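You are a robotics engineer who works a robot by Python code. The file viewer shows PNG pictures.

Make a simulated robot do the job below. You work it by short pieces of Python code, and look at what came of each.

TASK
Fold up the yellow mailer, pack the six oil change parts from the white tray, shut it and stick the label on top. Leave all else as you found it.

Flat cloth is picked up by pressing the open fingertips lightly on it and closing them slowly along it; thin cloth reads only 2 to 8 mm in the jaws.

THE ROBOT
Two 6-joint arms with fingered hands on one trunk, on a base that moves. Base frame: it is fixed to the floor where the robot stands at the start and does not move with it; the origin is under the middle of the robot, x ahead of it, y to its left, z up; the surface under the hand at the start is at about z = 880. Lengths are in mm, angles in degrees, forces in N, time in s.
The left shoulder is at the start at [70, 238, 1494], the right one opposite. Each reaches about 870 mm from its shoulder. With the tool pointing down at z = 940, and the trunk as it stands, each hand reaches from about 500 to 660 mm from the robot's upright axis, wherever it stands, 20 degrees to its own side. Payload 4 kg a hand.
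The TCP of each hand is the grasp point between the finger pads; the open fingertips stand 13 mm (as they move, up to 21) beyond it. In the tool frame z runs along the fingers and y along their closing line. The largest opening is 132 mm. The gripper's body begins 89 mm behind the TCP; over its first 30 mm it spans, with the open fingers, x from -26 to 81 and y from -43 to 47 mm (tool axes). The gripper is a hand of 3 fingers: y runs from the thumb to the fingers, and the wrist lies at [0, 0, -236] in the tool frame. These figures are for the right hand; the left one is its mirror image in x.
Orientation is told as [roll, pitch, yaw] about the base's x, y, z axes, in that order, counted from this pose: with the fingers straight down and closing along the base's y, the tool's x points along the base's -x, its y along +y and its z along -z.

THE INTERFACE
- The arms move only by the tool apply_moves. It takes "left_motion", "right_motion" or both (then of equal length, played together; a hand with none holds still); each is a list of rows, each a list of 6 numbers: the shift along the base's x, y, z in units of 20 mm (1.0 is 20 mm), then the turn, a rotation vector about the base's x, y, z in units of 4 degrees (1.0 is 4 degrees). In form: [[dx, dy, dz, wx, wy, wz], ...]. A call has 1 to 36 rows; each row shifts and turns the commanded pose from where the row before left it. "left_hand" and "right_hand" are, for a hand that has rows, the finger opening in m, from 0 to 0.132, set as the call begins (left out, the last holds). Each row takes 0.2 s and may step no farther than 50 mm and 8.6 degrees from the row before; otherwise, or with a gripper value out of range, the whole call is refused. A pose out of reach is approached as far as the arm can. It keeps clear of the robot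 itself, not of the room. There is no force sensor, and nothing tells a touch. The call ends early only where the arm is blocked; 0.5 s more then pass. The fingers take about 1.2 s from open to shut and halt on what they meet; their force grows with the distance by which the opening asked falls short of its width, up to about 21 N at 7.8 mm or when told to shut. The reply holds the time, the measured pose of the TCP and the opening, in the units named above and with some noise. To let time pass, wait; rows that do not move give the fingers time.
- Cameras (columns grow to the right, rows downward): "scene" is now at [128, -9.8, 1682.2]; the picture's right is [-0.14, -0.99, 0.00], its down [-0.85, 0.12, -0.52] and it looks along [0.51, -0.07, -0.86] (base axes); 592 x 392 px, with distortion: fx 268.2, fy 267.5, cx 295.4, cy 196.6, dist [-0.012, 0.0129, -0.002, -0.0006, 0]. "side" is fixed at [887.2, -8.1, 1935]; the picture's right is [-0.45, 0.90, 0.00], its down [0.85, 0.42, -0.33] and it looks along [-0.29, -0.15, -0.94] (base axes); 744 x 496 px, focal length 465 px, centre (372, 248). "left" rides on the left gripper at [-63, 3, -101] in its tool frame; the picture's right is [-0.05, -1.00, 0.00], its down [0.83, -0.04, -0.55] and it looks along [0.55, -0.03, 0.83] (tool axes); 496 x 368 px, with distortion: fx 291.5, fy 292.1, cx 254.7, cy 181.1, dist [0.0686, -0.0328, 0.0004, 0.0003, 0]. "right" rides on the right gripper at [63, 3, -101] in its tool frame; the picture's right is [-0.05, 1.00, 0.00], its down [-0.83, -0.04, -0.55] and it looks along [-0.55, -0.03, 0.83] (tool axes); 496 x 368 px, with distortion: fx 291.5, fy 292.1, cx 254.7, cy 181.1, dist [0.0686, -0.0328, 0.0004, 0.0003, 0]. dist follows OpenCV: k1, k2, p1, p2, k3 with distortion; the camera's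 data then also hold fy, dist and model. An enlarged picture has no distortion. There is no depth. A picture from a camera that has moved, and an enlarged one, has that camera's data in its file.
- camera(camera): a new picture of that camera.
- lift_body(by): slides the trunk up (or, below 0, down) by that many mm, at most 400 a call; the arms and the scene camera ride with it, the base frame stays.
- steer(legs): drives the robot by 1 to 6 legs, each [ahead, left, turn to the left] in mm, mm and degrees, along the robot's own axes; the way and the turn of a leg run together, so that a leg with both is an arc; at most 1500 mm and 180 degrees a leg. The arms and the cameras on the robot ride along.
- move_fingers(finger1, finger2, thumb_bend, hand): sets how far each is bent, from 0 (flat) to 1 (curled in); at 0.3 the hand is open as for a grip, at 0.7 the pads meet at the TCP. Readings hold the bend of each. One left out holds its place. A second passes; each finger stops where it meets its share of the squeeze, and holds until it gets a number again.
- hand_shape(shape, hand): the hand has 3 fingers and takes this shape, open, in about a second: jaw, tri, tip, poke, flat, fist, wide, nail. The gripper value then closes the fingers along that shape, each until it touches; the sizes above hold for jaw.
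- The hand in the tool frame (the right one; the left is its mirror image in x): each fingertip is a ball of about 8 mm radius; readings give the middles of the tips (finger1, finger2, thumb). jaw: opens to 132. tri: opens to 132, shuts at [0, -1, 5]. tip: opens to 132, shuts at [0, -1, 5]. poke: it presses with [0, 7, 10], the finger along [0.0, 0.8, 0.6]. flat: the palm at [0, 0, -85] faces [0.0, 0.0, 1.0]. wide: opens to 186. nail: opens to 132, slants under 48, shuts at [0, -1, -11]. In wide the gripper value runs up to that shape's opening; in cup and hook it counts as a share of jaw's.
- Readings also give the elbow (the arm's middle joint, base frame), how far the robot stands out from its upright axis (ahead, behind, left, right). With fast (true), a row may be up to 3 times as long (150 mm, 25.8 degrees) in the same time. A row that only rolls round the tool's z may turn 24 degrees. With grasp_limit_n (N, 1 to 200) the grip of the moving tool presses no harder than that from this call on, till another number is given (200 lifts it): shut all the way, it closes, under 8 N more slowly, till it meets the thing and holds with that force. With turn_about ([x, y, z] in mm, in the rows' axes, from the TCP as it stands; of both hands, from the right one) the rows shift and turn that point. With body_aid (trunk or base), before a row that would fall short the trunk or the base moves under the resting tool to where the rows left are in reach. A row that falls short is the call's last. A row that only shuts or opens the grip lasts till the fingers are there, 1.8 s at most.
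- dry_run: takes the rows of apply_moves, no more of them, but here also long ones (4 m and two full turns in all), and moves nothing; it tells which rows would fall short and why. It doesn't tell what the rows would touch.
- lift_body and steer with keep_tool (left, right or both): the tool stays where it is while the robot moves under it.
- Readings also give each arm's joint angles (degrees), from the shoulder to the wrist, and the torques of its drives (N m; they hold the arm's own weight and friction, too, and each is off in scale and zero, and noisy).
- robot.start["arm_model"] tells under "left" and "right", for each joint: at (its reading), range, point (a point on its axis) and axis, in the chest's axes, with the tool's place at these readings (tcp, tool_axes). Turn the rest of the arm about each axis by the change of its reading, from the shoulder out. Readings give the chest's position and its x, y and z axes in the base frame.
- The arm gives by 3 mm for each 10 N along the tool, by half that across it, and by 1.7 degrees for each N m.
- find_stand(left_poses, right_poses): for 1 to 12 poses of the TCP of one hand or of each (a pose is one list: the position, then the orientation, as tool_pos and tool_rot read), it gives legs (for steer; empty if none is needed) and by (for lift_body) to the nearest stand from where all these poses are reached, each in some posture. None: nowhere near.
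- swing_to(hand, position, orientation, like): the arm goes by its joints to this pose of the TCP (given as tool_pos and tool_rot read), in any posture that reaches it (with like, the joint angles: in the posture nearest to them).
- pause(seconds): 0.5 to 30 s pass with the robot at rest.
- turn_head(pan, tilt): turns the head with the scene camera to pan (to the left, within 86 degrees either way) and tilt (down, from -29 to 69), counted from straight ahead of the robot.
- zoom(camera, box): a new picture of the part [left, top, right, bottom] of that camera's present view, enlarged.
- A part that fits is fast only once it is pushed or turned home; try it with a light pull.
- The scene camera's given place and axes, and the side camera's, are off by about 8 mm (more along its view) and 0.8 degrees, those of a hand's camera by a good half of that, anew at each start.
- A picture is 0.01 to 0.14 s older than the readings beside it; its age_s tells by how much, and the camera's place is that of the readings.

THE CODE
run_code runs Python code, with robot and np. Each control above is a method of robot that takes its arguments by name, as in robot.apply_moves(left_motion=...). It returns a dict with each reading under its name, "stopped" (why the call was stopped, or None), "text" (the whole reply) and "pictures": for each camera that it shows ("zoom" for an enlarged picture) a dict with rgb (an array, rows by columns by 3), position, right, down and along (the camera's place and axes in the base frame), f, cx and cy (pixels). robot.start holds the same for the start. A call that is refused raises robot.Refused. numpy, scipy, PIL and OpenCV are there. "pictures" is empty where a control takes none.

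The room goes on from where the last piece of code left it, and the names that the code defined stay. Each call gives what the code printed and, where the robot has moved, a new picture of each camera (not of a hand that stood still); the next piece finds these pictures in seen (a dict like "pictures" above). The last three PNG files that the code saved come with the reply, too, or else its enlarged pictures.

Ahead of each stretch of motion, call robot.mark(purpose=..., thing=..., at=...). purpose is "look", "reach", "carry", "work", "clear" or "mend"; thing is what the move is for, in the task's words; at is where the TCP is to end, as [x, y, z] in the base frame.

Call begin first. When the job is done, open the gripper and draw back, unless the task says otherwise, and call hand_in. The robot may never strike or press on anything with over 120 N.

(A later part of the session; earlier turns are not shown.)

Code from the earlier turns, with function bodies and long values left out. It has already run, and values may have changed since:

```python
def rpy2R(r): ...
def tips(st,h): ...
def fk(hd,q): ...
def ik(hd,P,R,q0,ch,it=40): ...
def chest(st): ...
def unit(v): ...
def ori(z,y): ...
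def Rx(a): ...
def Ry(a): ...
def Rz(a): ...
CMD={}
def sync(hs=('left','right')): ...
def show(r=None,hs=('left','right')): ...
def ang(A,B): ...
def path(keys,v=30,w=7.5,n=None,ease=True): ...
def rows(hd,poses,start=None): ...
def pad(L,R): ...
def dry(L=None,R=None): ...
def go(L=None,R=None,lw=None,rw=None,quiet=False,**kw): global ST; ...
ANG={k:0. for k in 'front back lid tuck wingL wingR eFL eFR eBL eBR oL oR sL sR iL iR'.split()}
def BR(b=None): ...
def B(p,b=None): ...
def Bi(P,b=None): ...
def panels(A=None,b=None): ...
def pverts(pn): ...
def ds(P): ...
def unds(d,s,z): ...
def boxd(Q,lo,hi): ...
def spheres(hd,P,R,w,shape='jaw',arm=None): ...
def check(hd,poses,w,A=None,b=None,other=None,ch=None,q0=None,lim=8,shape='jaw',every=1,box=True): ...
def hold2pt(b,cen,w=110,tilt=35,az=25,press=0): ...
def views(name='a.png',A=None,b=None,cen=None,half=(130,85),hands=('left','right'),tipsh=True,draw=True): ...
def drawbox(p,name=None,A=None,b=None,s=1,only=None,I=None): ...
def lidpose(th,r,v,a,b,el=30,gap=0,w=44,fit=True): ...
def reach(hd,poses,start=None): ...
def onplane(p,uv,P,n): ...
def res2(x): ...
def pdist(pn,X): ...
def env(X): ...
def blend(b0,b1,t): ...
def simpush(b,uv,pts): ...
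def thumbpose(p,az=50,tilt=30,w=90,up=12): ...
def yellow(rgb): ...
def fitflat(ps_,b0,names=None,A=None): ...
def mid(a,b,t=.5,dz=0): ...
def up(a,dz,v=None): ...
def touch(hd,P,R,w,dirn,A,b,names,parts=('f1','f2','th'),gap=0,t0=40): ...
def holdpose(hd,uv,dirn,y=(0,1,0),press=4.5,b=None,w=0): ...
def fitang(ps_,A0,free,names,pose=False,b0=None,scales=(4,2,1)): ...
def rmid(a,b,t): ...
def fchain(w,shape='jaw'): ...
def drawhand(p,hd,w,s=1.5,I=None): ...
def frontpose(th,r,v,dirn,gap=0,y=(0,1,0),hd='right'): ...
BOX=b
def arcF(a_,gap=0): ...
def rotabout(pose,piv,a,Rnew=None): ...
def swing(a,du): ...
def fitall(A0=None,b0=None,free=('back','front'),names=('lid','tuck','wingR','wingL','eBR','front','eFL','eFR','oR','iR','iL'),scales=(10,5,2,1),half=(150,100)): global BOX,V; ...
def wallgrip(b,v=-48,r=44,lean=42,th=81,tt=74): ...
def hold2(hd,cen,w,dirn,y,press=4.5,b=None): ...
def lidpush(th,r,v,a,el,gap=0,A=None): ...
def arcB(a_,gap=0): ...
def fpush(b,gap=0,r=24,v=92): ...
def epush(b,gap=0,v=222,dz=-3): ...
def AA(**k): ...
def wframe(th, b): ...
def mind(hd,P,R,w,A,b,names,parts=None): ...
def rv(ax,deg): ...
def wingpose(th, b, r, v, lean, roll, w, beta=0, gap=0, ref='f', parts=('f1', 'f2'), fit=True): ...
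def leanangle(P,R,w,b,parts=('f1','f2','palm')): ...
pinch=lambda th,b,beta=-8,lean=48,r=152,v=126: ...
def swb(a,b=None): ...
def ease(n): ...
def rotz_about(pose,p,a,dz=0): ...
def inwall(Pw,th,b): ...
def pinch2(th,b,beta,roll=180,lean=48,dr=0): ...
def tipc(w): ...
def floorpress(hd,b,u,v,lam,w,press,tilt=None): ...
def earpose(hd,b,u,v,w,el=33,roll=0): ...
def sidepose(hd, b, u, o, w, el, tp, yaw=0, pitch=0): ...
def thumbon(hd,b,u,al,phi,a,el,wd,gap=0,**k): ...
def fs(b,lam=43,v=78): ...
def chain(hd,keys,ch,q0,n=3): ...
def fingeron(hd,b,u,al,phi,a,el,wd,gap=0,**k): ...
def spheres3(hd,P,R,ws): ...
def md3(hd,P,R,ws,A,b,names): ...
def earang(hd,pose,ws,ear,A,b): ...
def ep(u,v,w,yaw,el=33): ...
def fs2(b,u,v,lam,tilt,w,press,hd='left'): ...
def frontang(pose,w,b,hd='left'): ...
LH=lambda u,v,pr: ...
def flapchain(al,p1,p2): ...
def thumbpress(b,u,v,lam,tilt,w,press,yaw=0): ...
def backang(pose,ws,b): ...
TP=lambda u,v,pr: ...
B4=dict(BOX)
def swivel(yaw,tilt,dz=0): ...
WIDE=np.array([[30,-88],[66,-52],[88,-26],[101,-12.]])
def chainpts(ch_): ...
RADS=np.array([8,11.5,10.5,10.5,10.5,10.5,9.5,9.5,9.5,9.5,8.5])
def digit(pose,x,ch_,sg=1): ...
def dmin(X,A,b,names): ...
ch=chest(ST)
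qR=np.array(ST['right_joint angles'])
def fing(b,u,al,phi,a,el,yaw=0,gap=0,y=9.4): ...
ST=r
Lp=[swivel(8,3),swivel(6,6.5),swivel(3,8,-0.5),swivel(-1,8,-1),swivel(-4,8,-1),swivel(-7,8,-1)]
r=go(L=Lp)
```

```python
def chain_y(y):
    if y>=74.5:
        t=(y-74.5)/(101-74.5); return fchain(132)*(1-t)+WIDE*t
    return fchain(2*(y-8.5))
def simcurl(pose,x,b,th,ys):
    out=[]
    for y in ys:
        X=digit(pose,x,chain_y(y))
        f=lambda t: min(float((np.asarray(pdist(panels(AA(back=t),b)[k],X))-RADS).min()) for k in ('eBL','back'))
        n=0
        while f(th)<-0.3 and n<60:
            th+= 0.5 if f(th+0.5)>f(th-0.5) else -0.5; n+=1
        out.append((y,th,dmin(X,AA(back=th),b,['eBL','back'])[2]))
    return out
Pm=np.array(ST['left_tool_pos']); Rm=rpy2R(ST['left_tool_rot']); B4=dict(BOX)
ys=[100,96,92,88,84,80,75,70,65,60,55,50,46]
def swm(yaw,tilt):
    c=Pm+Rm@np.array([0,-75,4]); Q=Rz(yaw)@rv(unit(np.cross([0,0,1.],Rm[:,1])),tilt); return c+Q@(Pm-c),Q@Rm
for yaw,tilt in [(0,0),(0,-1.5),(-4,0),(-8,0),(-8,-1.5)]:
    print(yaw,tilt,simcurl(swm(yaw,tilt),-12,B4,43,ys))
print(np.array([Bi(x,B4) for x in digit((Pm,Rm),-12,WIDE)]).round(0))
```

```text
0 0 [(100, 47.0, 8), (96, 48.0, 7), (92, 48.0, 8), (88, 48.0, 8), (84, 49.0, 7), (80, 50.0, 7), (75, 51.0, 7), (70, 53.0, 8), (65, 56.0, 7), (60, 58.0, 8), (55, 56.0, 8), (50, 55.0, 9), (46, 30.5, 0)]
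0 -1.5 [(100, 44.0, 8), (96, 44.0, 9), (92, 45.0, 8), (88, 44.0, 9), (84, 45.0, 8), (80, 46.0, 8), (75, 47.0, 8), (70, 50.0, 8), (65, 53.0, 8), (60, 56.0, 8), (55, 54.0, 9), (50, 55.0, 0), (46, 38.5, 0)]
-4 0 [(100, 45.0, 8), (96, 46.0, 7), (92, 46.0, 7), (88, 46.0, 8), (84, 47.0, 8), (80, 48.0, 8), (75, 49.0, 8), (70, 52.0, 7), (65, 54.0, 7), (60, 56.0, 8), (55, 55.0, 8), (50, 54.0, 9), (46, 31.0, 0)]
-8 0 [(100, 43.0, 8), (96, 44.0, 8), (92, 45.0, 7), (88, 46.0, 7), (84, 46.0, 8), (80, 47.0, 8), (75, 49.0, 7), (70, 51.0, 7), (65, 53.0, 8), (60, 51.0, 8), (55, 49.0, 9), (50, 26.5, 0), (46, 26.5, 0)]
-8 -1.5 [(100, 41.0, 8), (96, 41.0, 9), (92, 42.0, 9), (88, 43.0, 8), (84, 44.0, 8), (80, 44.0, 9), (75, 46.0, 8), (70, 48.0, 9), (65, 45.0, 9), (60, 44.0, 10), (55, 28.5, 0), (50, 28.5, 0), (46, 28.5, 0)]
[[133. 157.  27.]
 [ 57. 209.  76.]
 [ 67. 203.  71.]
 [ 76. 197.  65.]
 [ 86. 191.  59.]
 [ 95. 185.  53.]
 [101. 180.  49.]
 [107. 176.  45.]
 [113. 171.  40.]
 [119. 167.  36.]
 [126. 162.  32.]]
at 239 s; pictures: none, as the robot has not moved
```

```python
EP=np.array([[2.7,111],[2.7,169],[7,173.3],[51,173.3],[64.5,148],[67,111],[69.3,0],[0,0]])
def polyd(p):
    # signed in-plane distance to the ear+wall outline and closest point
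    best=None
    for a,b_ in zip(EP,np.roll(EP,-1,0)):
        t=np.clip((p-a)@(b_-a)/((b_-a)@(b_-a)),0,1); c=a+t*(b_-a); d=np.linalg.norm(p-c)
        if best is None or d<best[0]: best=(d,c)
    from matplotlib.path import Path
    return best
import cv2
def closest(X,th):
    t=np.radians(th); d=X-np.array([67,0,-1.]); r_=d[:,0]*np.cos(t)+d[:,2]*np.sin(t); n_=d[:,0]*np.sin(t)-d[:,2]*np.cos(t); out=[]
    for ri,vi,ni,ra in zip(r_,d[:,1],n_,RADS):
        p=np.array([ri,vi])
        if cv2.pointPolygonTest(EP.astype(np.float32),(float(ri),float(vi)),False)>=0: c=p
        else:
            A_=EP; B_=np.roll(EP,-1,0); tt=np.clip(((p-A_)*(B_-A_)).sum(1)/((B_-A_)**2).sum(1),0,1); Cc=A_+tt[:,None]*(B_-A_); c=Cc[np.argmin(np.linalg.norm(Cc-p,axis=1))]
        D=np.sqrt(((p-c)**2).sum()+ni**2); out.append((D-ra-1.5,ni/max(D,1e-6),c[0],c[1]))
    return np.array(out)
def simcurl2(pose,x,b,th,ys):
    log=[]
    for y in ys:
        X=np.array([Bi(p,b) for p in digit(pose,x,chain_y(y))])
        for it in range(80):
            c=closest(X,th); i=int(c[:,0].argmin())
            if c[i,0]>-0.3: break
            if c[i,1]<0.35: log.append((y,th,'stuck',i)); return log
            th+=1
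        log.append((y,th,round(c[i,1],2),round(c[i,2]),round(c[i,3]),round(X[:,2].min())))
    return log
def swm(yaw,tilt,dl=0):
    c=Pm+Rm@np.array([0,-75,4]); Q=Rz(yaw)@rv(unit(np.cross([0,0,1.],Rm[:,1])),tilt)@rv(Rm[:,1],dl); return c+Q@(Pm-c),Q@Rm
ch=chest(ST); qL=np.array(ST['left_joint angles'])
ys=[100,92,84,75,68,61,55,50,45]
for dl in (0,-8,-14):
  for yaw in (8,4,0):
    for tilt in (1,-3):
        ps=swm(yaw,tilt,dl); q,e,_=ik('left',*ps,qL,ch)
        print(dl,yaw,tilt,'el',round(np.degrees(np.arcsin(-ps[1][2,2]))),'q4',round(q[3]),round(e),'f2w',round(Bi(digit(ps,12,WIDE)[0],B4)[2]))
        print('    f1',[(a[1],)+a[2:] for a in simcurl2(ps,-12,B4,43,ys)][1::2], simcurl2(ps,-12,B4,43,ys)[-1])
```

```text
0 8 1 el 40 q4 51 0 f2w 6
    f1 [(43, np.float64(0.42), 51, 173, 21), (50, 'stuck', 8)] (75, 50, 'stuck', 8)
0 8 -3 el 40 q4 56 0 f2w 18
    f1 [(43, np.float64(0.33), 51, 173, 32)] (84, 47, 'stuck', 9)
0 4 1 el 40 q4 46 0 f2w 6
    f1 [(43, 'stuck', 8)] (92, 43, 'stuck', 8)
0 4 -3 el 40 q4 52 0 f2w 18
    f1 [(43, 'stuck', 9)] (92, 43, 'stuck', 9)
0 0 1 el 40 q4 41 0 f2w 6
    f1 [] (100, 45, 'stuck', 7)
0 0 -3 el 40 q4 48 0 f2w 18
    f1 [(43, 'stuck', 9)] (92, 43, 'stuck', 9)
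-8 8 1 el 32 q4 37 0 f2w 3
    f1 [(43, np.float64(0.38), 50, 173, 20), (53, np.float64(0.89), 39, 173, 15), (67, np.float64(0.95), 33, 173, 15), (81, np.float64(0.98), 28, 173, 16)] (45, 91, np.float64(1.0), 17, 158, 16)
-8 8 -3 el 32 q4 44 0 f2w 15
    f1 [(43, np.float64(0.33), 51, 173, 32)] (84, 50, 'stuck', 9)
-8 4 1 el 32 q4 30 0 f2w 3
    f1 [(44, 'stuck', 8)] (92, 44, 'stuck', 8)
-8 4 -3 el 32 q4 38 0 f2w 15
    f1 [(43, 'stuck', 9)] (92, 43, 'stuck', 9)
-8 0 1 el 32 q4 15 0 f2w 3
    f1 [] (100, 44, 'stuck', 7)
-8 0 -3 el 32 q4 31 0 f2w 15
    f1 [(43, 'stuck', 9)] (92, 43, 'stuck', 9)
-14 8 1 el 26 q4 15 0 f2w 1
    f1 [(43, np.float64(0.38), 48, 173, 20), (51, np.float64(0.78), 39, 173, 16), (66, np.float64(0.88), 32, 173, 16), (80, np.float64(0.93), 28, 173, 16)] (45, 91, np.float64(1.0), 17, 159, 16)
-14 8 -3 el 26 q4 30 0 f2w 13
    f1 [(43, np.float64(0.33), 51, 173, 32), (51, 'stuck', 9)] (75, 51, 'stuck', 9)
-14 4 1 el 26 q4 19 10 f2w 1
    f1 [(43, np.float64(0.83), 51, 173, 20)] (84, 45, 'stuck', 8)
-14 4 -3 el 26 q4 12 0 f2w 13
    f1 [(43, 'stuck', 9)] (92, 43, 'stuck', 9)
-14 0 1 el 26 q4 19 19 f2w 1
    f1 [(46, 'stuck', 7)] (92, 46, 'stuck', 7)
-14 0 -3 el 26 q4 19 11 f2w 13
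    f1 [(43, 'stuck', 9)] (92, 43, 'stuck', 9)
at 239 s; pictures: none, as the robot has not moved
```

```python
for dl in (-5,-9):
  for yaw in (8,9.5,11):
    for tilt in (0.3,-1):
        ps=swm(yaw,tilt,dl); q,e,_=ik('left',*ps,qL,ch); lg=simcurl2(ps,-12,B4,43,ys)
        print(dl,yaw,tilt,'q4',round(q[3]),'f2w',round(Bi(digit(ps,12,WIDE)[0],B4)[2],1),'tipv',round(Bi(digit(ps,-12,chain_y(74.5))[0],B4)[1]),[tuple(float(v) if not isinstance(v,str) else v for v in a[1:5]) for a in lg[1:]])
```

```text
-5 8 0.3 q4 44 f2w 6.1 tipv 164 [(43.0, 0.29, 51.0, 173.0), (43.0, 'stuck', 9.0)]
-5 8 -1 q4 46 f2w 10.1 tipv 164 [(43.0, 0.08, 51.0, 173.0), (44.0, 'stuck', 9.0)]
-5 9.5 0.3 q4 46 f2w 6.1 tipv 168 [(43.0, 0.65, 51.0, 173.0), (43.0, 0.78, 47.0, 173.0), (44.0, 'stuck', 9.0)]
-5 9.5 -1 q4 48 f2w 10.1 tipv 168 [(43.0, 0.52, 51.0, 173.0), (45.0, 0.74, 49.0, 173.0), (47.0, 'stuck', 9.0)]
-5 11 0.3 q4 48 f2w 6.1 tipv 171 [(43.0, 0.51, 51.0, 173.0), (43.0, 0.59, 46.0, 173.0), (47.0, 0.87, 39.0, 173.0), (55.0, 0.39, 37.0, 173.0), (65.0, 0.57, 34.0, 173.0), (74.0, 1.0, 27.0, 173.0), (83.0, 1.0, 25.0, 173.0), (94.0, 1.0, 17.0, 163.0)]
-5 11 -1 q4 50 f2w 10.1 tipv 171 [(43.0, 0.38, 51.0, 173.0), (43.0, 0.43, 48.0, 173.0), (51.0, 0.88, 41.0, 173.0), (58.0, 0.95, 36.0, 173.0), (67.0, 0.99, 32.0, 173.0), (76.0, 1.0, 29.0, 173.0), (84.0, 1.0, 27.0, 173.0), (95.0, 1.0, 20.0, 163.0)]
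-9 8 0.3 q4 37 f2w 4.7 tipv 164 [(43.0, 0.29, 51.0, 173.0), (43.0, 0.28, 46.0, 173.0), (43.0, 'stuck', 9.0)]
-9 8 -1 q4 39 f2w 8.7 tipv 164 [(43.0, 0.65, 51.0, 173.0), (45.0, 'stuck', 9.0)]
-9 9.5 0.3 q4 39 f2w 4.7 tipv 168 [(43.0, 0.62, 51.0, 173.0), (43.0, 0.73, 46.0, 173.0), (46.0, 'stuck', 9.0)]
-9 9.5 -1 q4 41 f2w 8.7 tipv 168 [(43.0, 0.5, 51.0, 173.0), (43.0, 0.59, 48.0, 173.0), (49.0, 'stuck', 9.0)]
-9 11 0.3 q4 42 f2w 4.7 tipv 172 [(43.0, 0.49, 51.0, 173.0), (43.0, 0.55, 45.0, 173.0), (46.0, 0.79, 39.0, 173.0), (55.0, 0.91, 34.0, 173.0), (65.0, 0.96, 30.0, 173.0), (74.0, 0.99, 27.0, 173.0), (83.0, 1.0, 24.0, 173.0), (95.0, 1.0, 18.0, 164.0)]
-9 11 -1 q4 44 f2w 8.7 tipv 172 [(43.0, 0.37, 51.0, 173.0), (43.0, 0.39, 48.0, 173.0), (50.0, 0.81, 41.0, 173.0), (58.0, 0.91, 36.0, 173.0), (67.0, 0.96, 32.0, 173.0), (77.0, 0.99, 29.0, 173.0), (85.0, 1.0, 27.0, 173.0), (95.0, 1.0, 20.0, 164.0)]
at 239 s; pictures: none, as the robot has not moved
```

```python
PL1,RL1=CMD['left']
def swc(yaw,tilt,dl=0):
    c=PL1+RL1@np.array([0,-75,4]); Q=Rz(yaw)@rv(unit(np.cross([0,0,1.],RL1[:,1])),tilt)@rv(RL1[:,1],dl); return c+Q@(PL1-c),Q@RL1
Lp=[swc(5,-0.3,-3),swc(10.3,-0.6,-6)]
r=go(L=Lp)
Pm2=np.array(ST['left_tool_pos']); Rm2=rpy2R(ST['left_tool_rot'])
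print(simcurl2((Pm2,Rm2),-12,B4,43,ys),Bi(digit((Pm2,Rm2),-12,chain_y(74.5))[0],B4).round(0))
r=robot.move_fingers(finger1=0.34,hand='left'); ST=r; show(r,('left',)); print(r['left_bend'])
fitall(AA(back=52),BOX,free=('back',),names=('lid','tuck','wingR','wingL','iL','oL'),scales=(15,8,4,2,1))
views('a.png',ANG,BOX,cen=B([90,150,25],BOX),half=(40,28))
```

```text
t 239.6 stopped None base [170.4, 75.6, 0.1] chest z 1385.4
left [658.9 136.8 894.6] err [0.4 0.2 3.2] [ 0.3  1.1 -0.6] w 161.1 q [  29.2    0.1   49.    52.  -100.3  -22.4] 
    tq [9.21, 1.14, 3.1, -0.74, 0.34, -0.53] tips [[-12.0, 99.7, -11.0], [12.2, 99.9, -10.1], [0.2, -74.4, 4.3]]
[(100, 43, np.float64(0.35), 51, 173, 29), (92, 43, np.float64(0.39), 51, 173, 26), (84, 43, np.float64(0.42), 47, 173, 23), (75, 51, np.float64(0.87), 40, 173, 20), (68, 59, np.float64(0.94), 36, 173, 20), (61, 69, np.float64(0.98), 31, 173, 20), (55, 78, np.float64(1.0), 29, 173, 20), (50, 86, np.float64(1.0), 27, 173, 20), (45, 97, np.float64(1.0), 20, 164, 20)] [102. 171.  20.]
t 241.0 stopped None base [170.4, 75.5, 0.1] chest z 1385.4
left [659.3 136.5 894.5] err [ 0.8 -0.1  3.1] [ 0.2  1.2 -0.6] w 130.5 q [  29.2    0.1   49.    52.  -100.3  -22.4] 
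    tq [8.01, 1.27, 4.05, -0.83, 0.42, -0.5] tips [[-12.2, 68.6, 4.5], [12.2, 99.9, -10.1], [-0.2, -75.5, 3.6]]
[0.33, 0.04, 0.2]
{'back': 43.4} [541.3  21.9 -36. ] inliers 0.66
tips L [[97.0, 169.0, 20.0], [121.0, 202.0, 8.0], [-44.0, 140.0, 9.0]] R [[-15.0, -91.0, 105.0], [9.0, -85.0, 106.0], [4.0, -158.0, 72.0]]
at 241 s; pictures: scene, left, side, a.png
```

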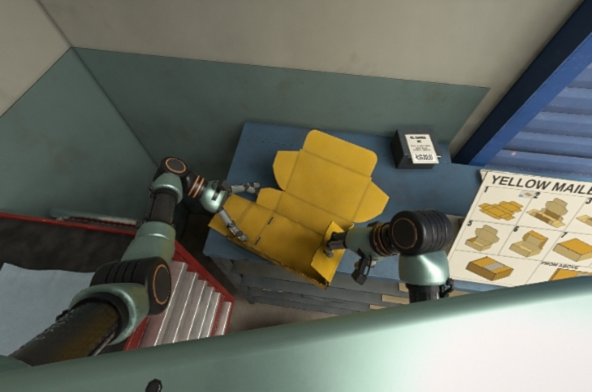

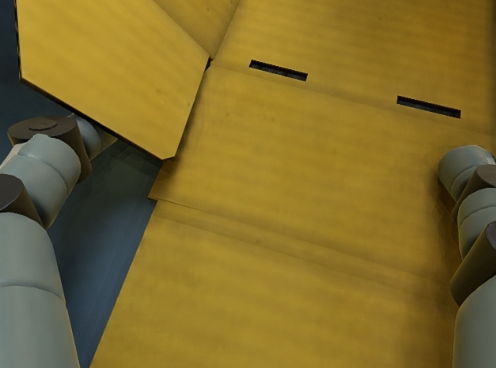

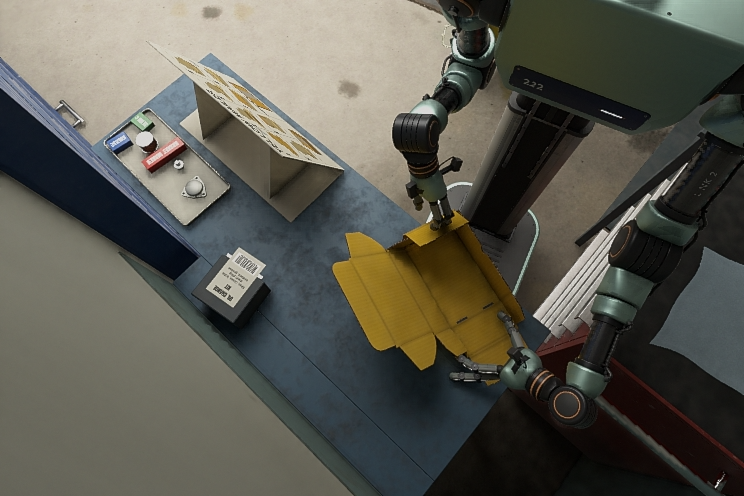

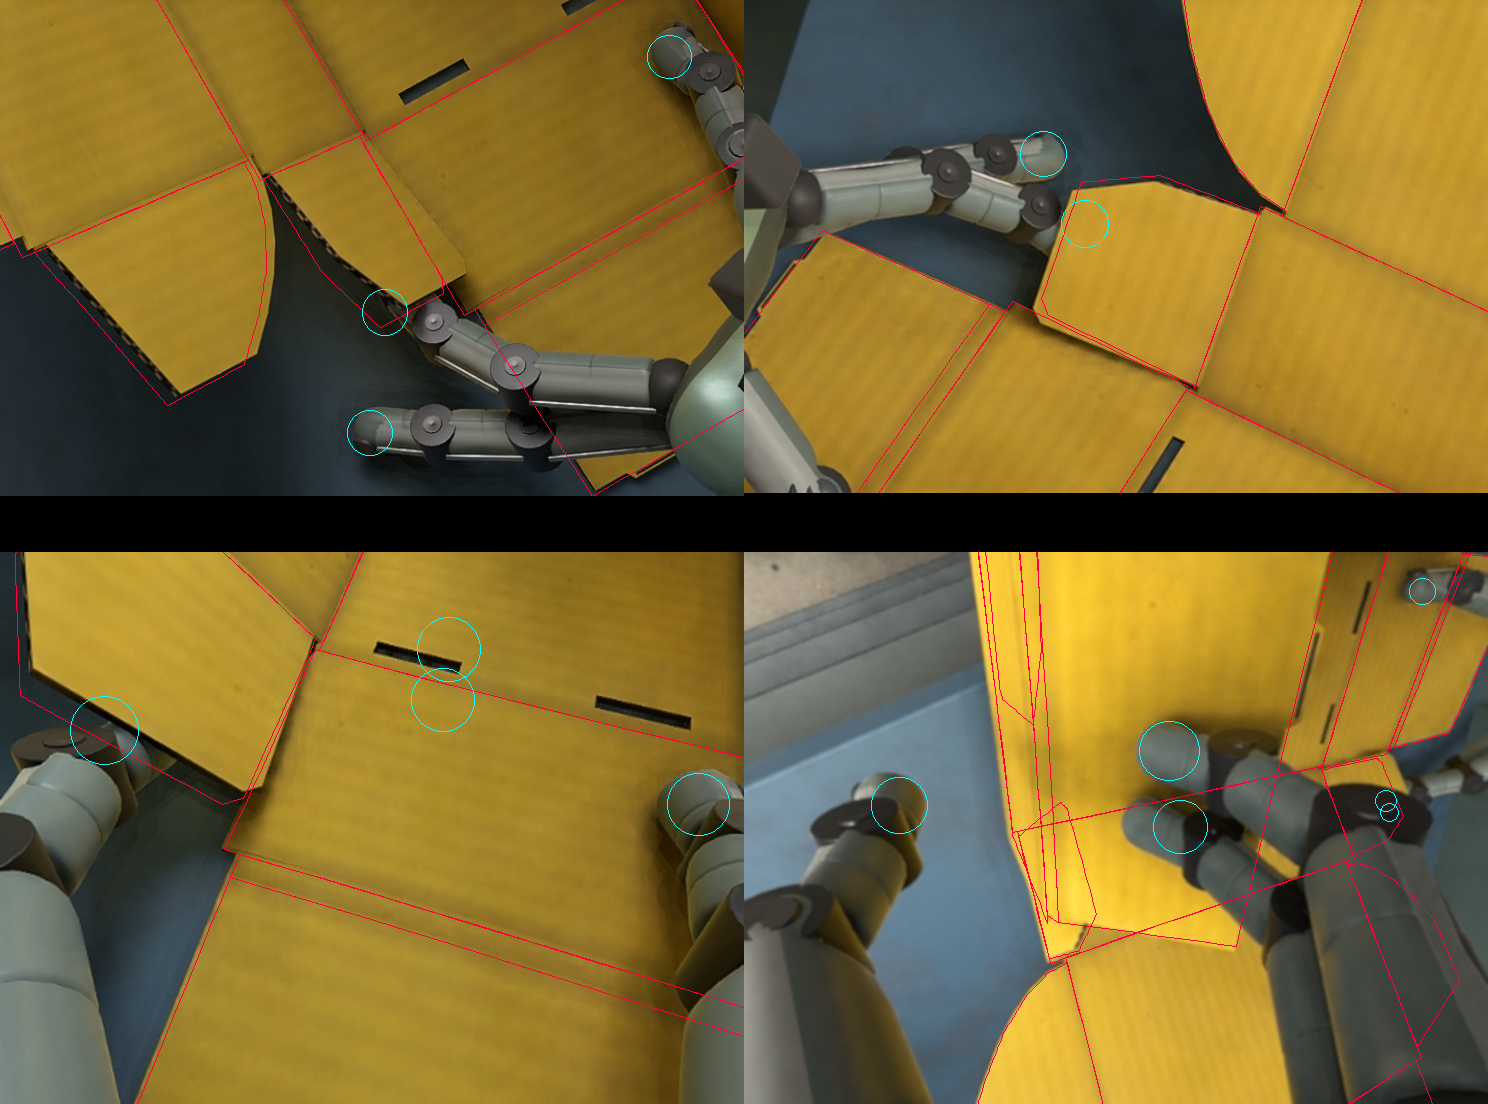

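```python
WP=np.array([[71.8,103],[73.3,113],[79.3,125],[91.3,139],[107.3,151],[127.3,163],[171.3,163],[192.8,103],[199,98],[262,90],[262,0],[0,0],[2.7,111],[2.7,169],[7,173.3],[51,173.3],[64.5,148],[67,111],[69.3,103]])
def closestP(X,rad_,th,poly=WP):
    t=np.radians(th); d=X-np.array([67,0,-1.]); r_=d[:,0]*np.cos(t)+d[:,2]*np.sin(t); n_=d[:,0]*np.sin(t)-d[:,2]*np.cos(t)
    p=np.c_[r_,d[:,1]]; A_=poly; E=np.roll(poly,-1,0)-poly
    tt=np.clip(((p[:,None]-A_)*E).sum(2)/(E**2).sum(1),0,1); Cc=A_+tt[...,None]*E; dd=np.linalg.norm(Cc-p[:,None],axis=2); j=dd.argmin(1); c=Cc[np.arange(len(p)),j]
    ins=np.array([cv2.pointPolygonTest(poly.astype(np.float32),(float(a),float(b_)),False)>=0 for a,b_ in p]); c[ins]=p[ins]
    D=np.sqrt(((p-c)**2).sum(1)+n_**2); return np.c_[D-rad_-1.5,n_/np.maximum(D,1e-6),c]
def Tlocal(ut,vt,psi,chi,eps,press=0):
    z=np.array([0,-np.cos(np.radians(eps)),-np.sin(np.radians(eps))])
    R=Rz(chi)@Ry(-psi)@ori(z,np.array([1.,0,0]))
    return np.array([ut,vt,9.5-press])-R@np.array([0,-75.3,4.]),R
tobase=lambda ps,b:(B(ps[0],b),BR(b)@ps[1])
nm_,X_,rr_=spheres('left',np.zeros(3),np.eye(3),132); rest_=[i for i,n in enumerate(nm_) if n[0]!='f']
def simT(ut,vt,keys,yf,th=43,n=8,b=None,ikk=True):
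    log=[]; q=qL.copy(); worst=1e9; envm=1e9
    for a,b_ in zip(keys[:-1],keys[1:]):
        for t in np.linspace(0,1,n+1)[1:]:
            k=np.array(a)*(1-t)+np.array(b_)*t; ps=Tlocal(ut,vt,*k)
            X=np.vstack([digit(ps,-12,chain_y(yf)),digit(ps,12,chain_y(yf))]); ra=np.r_[RADS,RADS]; nn=None
            for it in range(60):
                c=closestP(X,ra,th); i=int(c[:,0].argmin())
                if c[i,0]>-0.3: break
                nn=c[i]
                if c[i,1]<0.3: return ('stuck',k.round(0).tolist(),th,c[i].round(1).tolist()),log
                th+=1
            Xr=ps[0]+X_[rest_]@ps[1].T; cr=closestP(Xr,rr_[rest_],th)[:,0].min(); low=(Xr[1:,2]-rr_[rest_][1:]).min()
            if ikk and t in (0.5,1.0):
                pb=tobase(ps,b); q,e,pts=ik('left',*pb,q,ch); m=min(q[3]-20,q[1]+10,115-abs(q[5]))-e; worst=min(worst,m)
                _,Xa,ra_=spheres('left',*pb,132); en_=env(Xa); envm=min(envm,(en_['chest']-ra_).min(),(en_['handle']-ra_).min())
            log.append((k.round(0).tolist(),th,None if nn is None else (round(nn[1],2),round(nn[2]),round(nn[3])),round(cr),round(low)))
    return ('ok',th,round(worst),round(envm)),log
ch=chest(ST); qL=np.array(ST['left_joint angles']); B4=dict(BOX)
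for yf,ut in ((100,25),(75,45),(88,35)):
  for vt in (150,170):
    for eps in (30,40):
        vtip=148; chi=np.degrees(np.arcsin((vtip-vt)/((yf+75)*0.9)))
        keys=[(21,chi+16,eps),(21,chi,eps),(45,chi*1.3,eps),(70,chi*2.5,eps+5)]
        s,lg=simT(ut,vt,keys,yf,b=B4)
        print(yf,ut,vt,eps,s,[l[1:] for l in lg[7::4]])
```

```text
100 25 150 30 ('stuck', [58.0, -1.0, 32.0], 82, [-7.0, 0.3, 163.4, 163.0]) [(47, (np.float64(0.88), 137, 163), 34, 6), (60, (np.float64(0.84), 145, 163), 34, 6), (73, (np.float64(0.87), 153, 163), 33, 6)]
100 25 150 40 ('stuck', [21.0, 3.0, 40.0], 45, [-0.7, 0.2, 137.0, 163.0]) []
100 25 170 30 ('stuck', [24.0, -8.0, 30.0], 46, [-4.6, 0.2, 139.6, 163.0]) [(46, (np.float64(0.74), 137, 163), 34, 6)]
100 25 170 40 ('stuck', [21.0, -6.0, 40.0], 44, [-3.9, 0.2, 138.4, 163.0]) []
75 45 150 30 ('stuck', [70.0, -2.0, 35.0], 91, [-3.9, 0.3, 152.1, 163.0]) [(44, (np.float64(0.51), 131, 163), 15, 6), (57, (np.float64(0.58), 136, 163), 15, 6), (69, (np.float64(0.56), 141, 163), 14, 6), (82, (np.float64(0.7), 147, 163), 13, 6)]
75 45 150 40 ('ok', 97, -3, 43) [(48, (np.float64(0.44), 132, 163), 15, 7), (60, (np.float64(0.95), 137, 163), 14, 7), (72, (np.float64(0.94), 142, 163), 14, 7), (85, (np.float64(0.56), 147, 163), 13, 6), (97, (np.float64(0.62), 152, 163), 10, 6)]
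75 45 170 30 ('ok', 91, -67, 123) [(44, (np.float64(0.97), 133, 163), 15, 6), (56, (np.float64(0.96), 138, 163), 15, 6), (68, (np.float64(0.89), 143, 163), 14, 6), (80, (np.float64(0.91), 148, 163), 14, 6), (91, (np.float64(0.99), 155, 163), 12, 5)]
75 45 170 40 ('ok', 92, -30, 108) [(47, (np.float64(0.87), 133, 163), 15, 7), (59, (np.float64(0.82), 138, 163), 15, 7), (70, (np.float64(0.62), 143, 163), 14, 7), (82, (np.float64(0.62), 148, 163), 13, 6), (92, (np.float64(0.74), 154, 163), 12, 6)]
88 35 150 30 ('stuck', [27.0, -1.0, 30.0], 49, [-4.8, 0.3, 136.4, 163.0]) [(46, (np.float64(0.79), 133, 163), 25, 6)]
88 35 150 40 ('stuck', [27.0, -1.0, 40.0], 53, [-3.8, 0.3, 135.5, 163.0]) [(50, (np.float64(0.76), 132, 163), 24, 7)]
88 35 170 30 ('ok', 93, -58, 112) [(45, (np.float64(0.63), 134, 163), 25, 6), (58, (np.float64(0.63), 140, 163), 24, 6), (70, (np.float64(0.96), 149, 163), 24, 6), (82, (np.float64(0.98), 157, 163), 23, 6), (93, (np.float64(0.7), 164, 163), 21, 5)]
88 35 170 40 ('stuck', [54.0, -15.0, 42.0], 78, [-5.9, 0.3, 153.7, 163.0]) [(48, (np.float64(0.95), 135, 163), 25, 7), (60, (np.float64(0.9), 141, 163), 24, 7), (72, (np.float64(0.78), 148, 163), 24, 7)]
at 241 s; pictures: none, as the robot has not moved
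```

```python
for vt,chi0,eps in ((146,0,42),(150,0,44),(143,1,42),(150,-2,46)):
    keys=[(14,chi0+17,eps),(15,chi0,eps),(40,chi0,eps),(66,chi0,eps+2)]
    s,lg=simT(47,vt,keys,74.5,b=B4)
    print(vt,chi0,eps,s,[l[1:] for l in lg[7::4]])
    for k in keys:
        pb=tobase(Tlocal(47,vt,*k),B4); q,e,_=ik('left',*pb,qL,ch); print('   ',k,q.round(0),round(e),Bi(digit(pb,-12,chain_y(74.5))[0],B4).round(0),Bi(digit(pb,12,chain_y(74.5))[0],B4).round(0))
```

```text
146 0 42 ('stuck', [24.0, 0.0, 42.0], 49, [-4.9, 0.3, 134.4, 163.0]) [(43, None, 13, 7)]
    (14, 17, 42) [ 36.  -5.   0.  45.  45. -87. -27.] 0 [187. 180.  54.] [186. 196.  37.]
    (15, 0, 42) [ 50.  -7.   0.  19.  42. -88. -45.] 9 [189. 138.  56.] [194. 154.  39.]
    (40, 0, 42) [ 29.  -4.   0.  55.  55. -91. -55.] 0 [156. 138. 112.] [168. 154.  99.]
    (66, 0, 44) [ 16.   0.   0.  69.  74. -84. -76.] 0 [100. 137. 150.] [116. 154. 143.]
150 0 44 ('stuck', [18.0, 0.0, 44.0], 43, [-2.2, 0.3, 132.4, 163.0]) [(43, None, 13, 7)]
    (14, 17, 44) [ 35.  -5.   0.  48.  43. -87. -26.] 0 [187. 184.  54.] [186. 201.  37.]
    (15, 0, 44) [ 55.  -7.   0.  11.  41. -84. -47.] 42 [190. 141.  56.] [194. 158.  40.]
    (40, 0, 44) [ 28.  -4.   0.  58.  54. -90. -54.] 0 [156. 141. 112.] [168. 158.  99.]
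    (66, 0, 46) [ 15.   1.   0.  71.  74. -82. -75.] 0 [101. 141. 150.] [116. 158. 143.]
143 1 42 ('stuck', [18.0, 1.0, 42.0], 46, [-0.7, 0.3, 131.2, 163.0]) [(44, (np.float64(0.33), 130, 163), 13, 7)]
    (14, 18, 42) [ 34.  -5.   0.  48.  45. -87. -26.] 0 [186. 179.  54.] [185. 196.  37.]
    (15, 1, 42) [ 52.  -7.   0.  15.  43. -86. -45.] 27 [190. 137.  56.] [194. 153.  39.]
    (40, 1, 42) [ 28.  -4.   0.  57.  55. -90. -54.] 0 [156. 136. 112.] [168. 153.  99.]
    (66, 1, 44) [ 15.   0.   0.  70.  74. -83. -75.] 0 [101. 135. 150.] [116. 152. 143.]
150 -2 46 ('stuck', [18.0, -2.0, 46.0], 46, [-2.7, 0.3, 133.0, 163.0]) [(46, (np.float64(0.66), 132, 163), 13, 7)]
    (14, 15, 46) [ 35.  -6.   0.  48.  41. -88. -26.] 0 [188. 178.  53.] [187. 196.  37.]
    (15, -2, 46) [ 57.  -8.   0.   8.  40. -83. -48.] 1 [189. 136.  56.] [194. 153.  40.]
    (40, -2, 46) [ 28.  -5.   0.  59.  53. -90. -54.] 0 [156. 137. 112.] [168. 154.  99.]
    (66, -2, 48) [ 15.   1.   0.  71.  73. -82. -75.] 0 [101. 139. 149.] [116. 156. 143.]
at 241 s; pictures: none, as the robot has not moved
```

```python
UT,VT=46,147
TT=lambda psi,chi,eps=39,pr=5,b=None: tobase(Tlocal(UT,VT,psi,chi,eps,pr),b or B4)
for k in [(20,18),(21,7),(28,3),(40,1),(62,0)]:
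    q,e,_=ik('left',*TT(*k),qL,ch); print(k,q.round(0),round(e))
La=[swc(15,-2,-6),swc(19,-6,-5)]
pa=La[-1]; 
Lb=path([pa,(pa[0]+[0,0,16],pa[1]),up(TT(19,19),20),(*TT(20,18,39,-2),12),(*TT(20,18),7)],v=28,w=7,ease=False)
q=check('left',La+Lb,132,AA(eBL=6),B4,lim=12)
print(reach('left',La+Lb)[:40])
```

```text
(20, 18) [ 32.  -4.   0.  50.  51. -85. -32.] 0
(21, 7) [ 42.  -5.   0.  32.  49. -88. -44.] 0
(28, 3) [ 39.  -5.   0.  38.  52. -90. -50.] 0
(40, 1) [ 32.  -3.   0.  49.  58. -91. -58.] 0
(62, 0) [ 22.   0.   0.  59.  73. -88. -76.] 0
0 [660 143 893] [ 25   1  55  55 -97 -20]  table:f2tip:-3 eBL:f1tip:6 eFL:th:12 oL:thtip:-5
1 [660 148 898] [ 19   2  65  57 -93 -18]  table:thtip:-1 eBL:f1tip:10 eFL:th:10 oL:thtip:-5
2 [663 146 919] [ 19   2  69  57 -95 -16]  
3 [688 129 927] [ 23   0  66  54 -93 -19]  
4 [719 107 933] [ 29  -3  58  52 -90 -24]  
5 [733  96 934] [ 31  -4  55  50 -88 -27]  
6 [732  95 922] [ 31  -4  51  51 -86 -31]  table:thtip:6 eBL:thtip:11 oL:thtip:3
7 [732  95 915] [ 32  -4  50  51 -85 -32]  table:thtip:-1 eBL:thtip:10 oL:thtip:-4
every row is in reach
left fingertips at
at 241 s; pictures: scene, side
```

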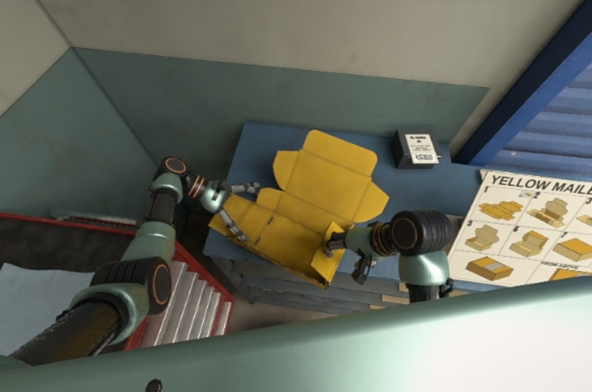

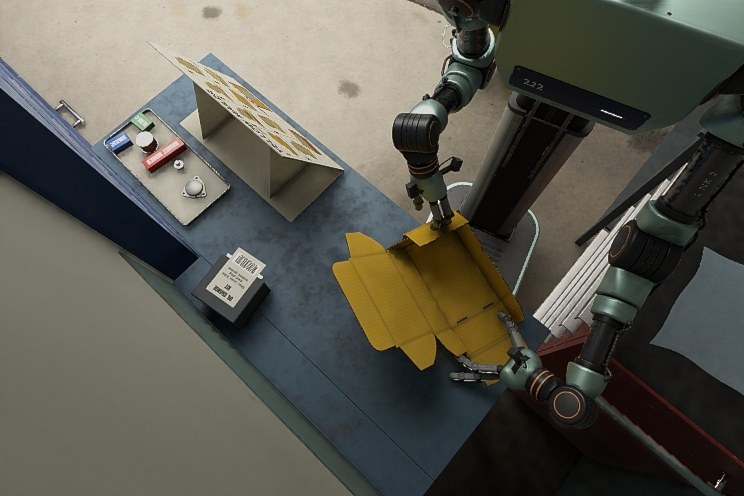

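```python
robot.mark(purpose='mend',thing='yellow mailer (lift the back wall by the lid wing)',at=[float(x) for x in Lb[-1][0].round()])
r=go(L=La,quiet=True)
r=go(L=Lb,lw=132)
fitall(AA(back=43),BOX,free=('back',),names=('lid','tuck','wingR','wingL','iL','oL'),scales=(15,8,4,2,1))
views('a.png',ANG,BOX,cen=B([50,20,50],BOX),half=(90,62))
```

```text
t 244.0 stopped None base [170.4, 75.6, 0.1] chest z 1383.3
left [734.2  94.2 920. ] err [ 1.8 -0.9  4.6] [ 0.3  1.1 -0.3] w 131.8 q [ 32.   -3.8  50.7  50.4 -87.  -30.4] 
    tq [8.86, 1.24, 3.13, -1.78, 0.87, -0.76] tips [[-12.4, 73.8, 5.4], [11.4, 74.0, 4.9], [0.0, -75.5, 4.1]]
{'back': 45.8} [576.1  47.  -43.1] inliers 0.65
tips L [[150.0, 160.0, 67.0], [149.0, 176.0, 50.0], [20.0, 110.0, 10.0]] R [[-13.0, -134.0, 104.0], [13.0, -134.0, 103.0], [15.0, -199.0, 71.0]]
at 244 s; pictures: scene, left, side, a.png
```

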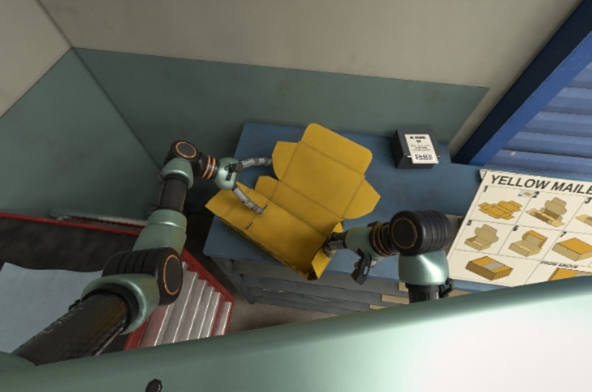

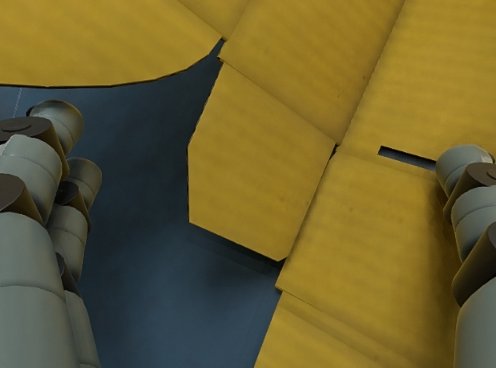

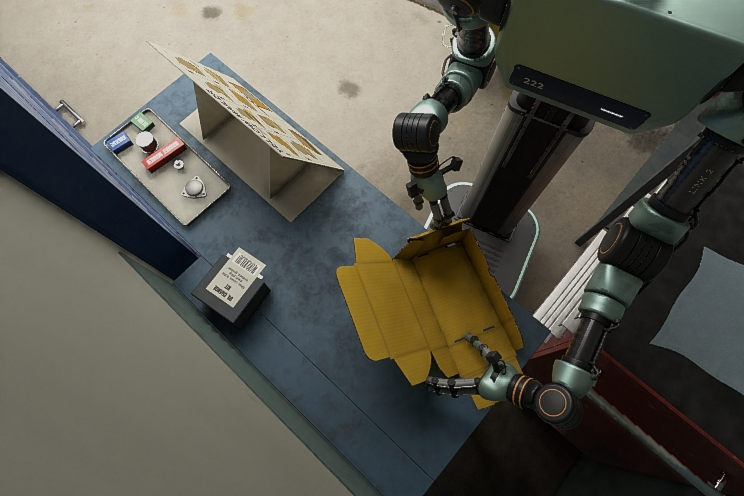

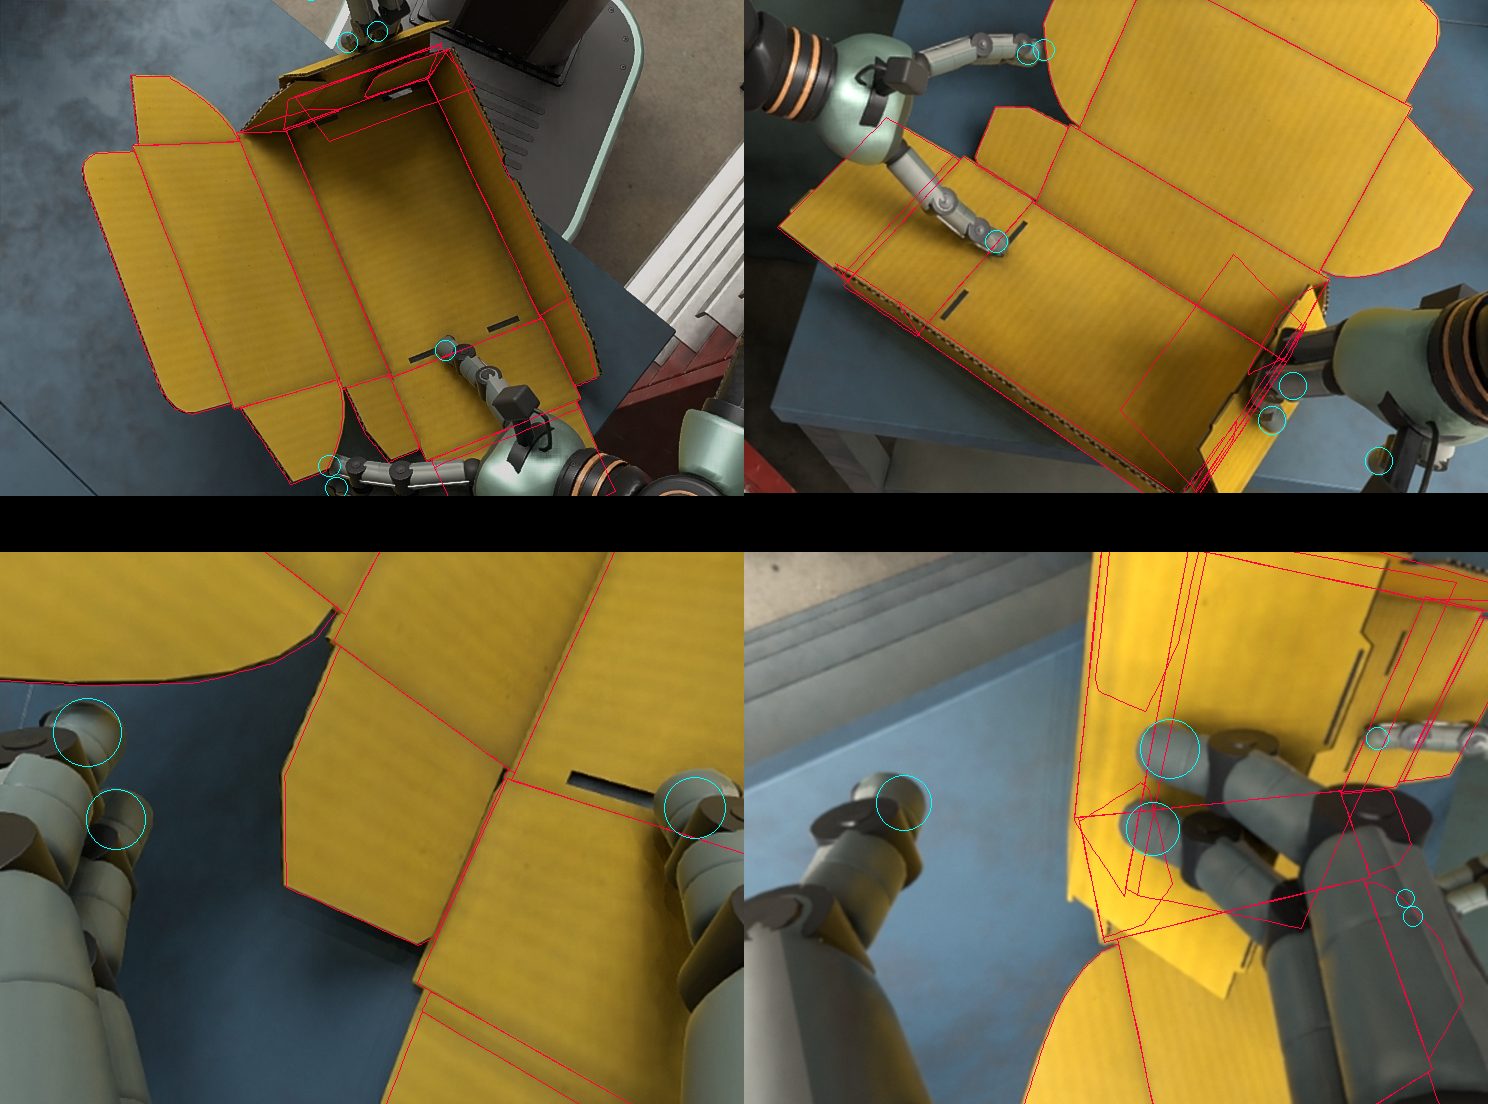

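```python
B5=dict(BOX); ANG.update(oR=70,sR=20,iR=20,eBR=78,eFR=80,eBL=3)
tl=Bi(tips(ST,'left')[2],B5); print(tl, (BR(B5).T@CMD['left'][1]).round(2))
ch=chest(ST); qL=np.array(ST['left_joint angles'])
def chainpts(ch_):
    pts=[ch_[3],ch_[0]]+[ch_[0]+(ch_[1]-ch_[0])*t for t in np.linspace(0,1,9)[1:]]+[ch_[1]+(ch_[2]-ch_[1])*t for t in np.linspace(0,1,13)[1:]]+[ch_[2]+(ch_[3]-ch_[2])*t for t in np.linspace(0,1,7)[1:-1]]
    return np.array(pts)
RADS=np.array([8,11.5]+[10.5]*8+[9.5]*12+[8.7]*5)
for yf in (74.5,88):
  for eps in (36,44):
    for c0,c1 in ((14,14),(10,20)):
        keys=[(20,25,39),(18,c0+6,eps),(22,c0,eps),(40,c0+2,eps),(55,c1,eps+3),(69,c1+8,eps+8)]
        s,lg=simT(tl[0],tl[1],keys,yf,th=46,n=4,b=B5)
        print(yf,eps,c0,c1,s,[l[1:3] for l in lg[7::3]])
        if yf==74.5: print('    ',[(int(q[3]),round(e)) for q,e,_ in [ik('left',*tobase(Tlocal(tl[0],tl[1],*k),B5),qL,ch) for k in keys]])
views('a.png',ANG,BOX,cen=B([10,-120,60],BOX),half=(60,42))
```

```text
[ 20.4 110.   10.3] [[-0.   0.8  0.5]
 [ 0.7  0.4 -0.6]
 [-0.7  0.3 -0.6]]
74.5 36 14 14 ('stuck', [18.0, 20.0, 36.0], 46, [-0.8, 0.3, 111.2, 153.4]) []
     [(50, 0), (30, 0), (23, 0), (54, 0), (65, 0), (82, 0)]
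74.5 36 10 20 ('stuck', [19.0, 20.0, 38.0], 47, [-1.3, 0.2, 111.9, 153.8]) []
     [(50, 0), (10, 0), (19, 7), (48, 0), (72, 0), (86, 0)]
74.5 44 14 14 ('stuck', [18.0, 21.0, 43.0], 46, [-1.3, 0.1, 111.7, 153.7]) []
     [(50, 0), (48, 0), (46, 0), (67, 0), (77, 0), (89, 0)]
74.5 44 10 20 ('stuck', [19.0, 20.0, 42.0], 47, [-2.7, 0.3, 111.7, 153.6]) []
     [(50, 0), (43, 0), (40, 0), (63, 0), (81, 0), (93, 0)]
88 36 14 14 ('stuck', [31.0, 15.0, 36.0], 69, [-6.8, 0.2, 125.5, 161.9]) [(60, (np.float64(0.42), 120, 158))]
88 36 10 20 ('stuck', [21.0, 12.0, 36.0], 61, [-0.5, 0.3, 119.4, 158.2]) []
88 44 14 14 ('stuck', [21.0, 16.0, 44.0], 61, [-1.9, 0.3, 120.3, 158.8]) []
88 44 10 20 ('stuck', [19.0, 20.0, 42.0], 47, [-1.1, 0.1, 120.9, 159.2]) []
at 244 s; pictures: a.png
```

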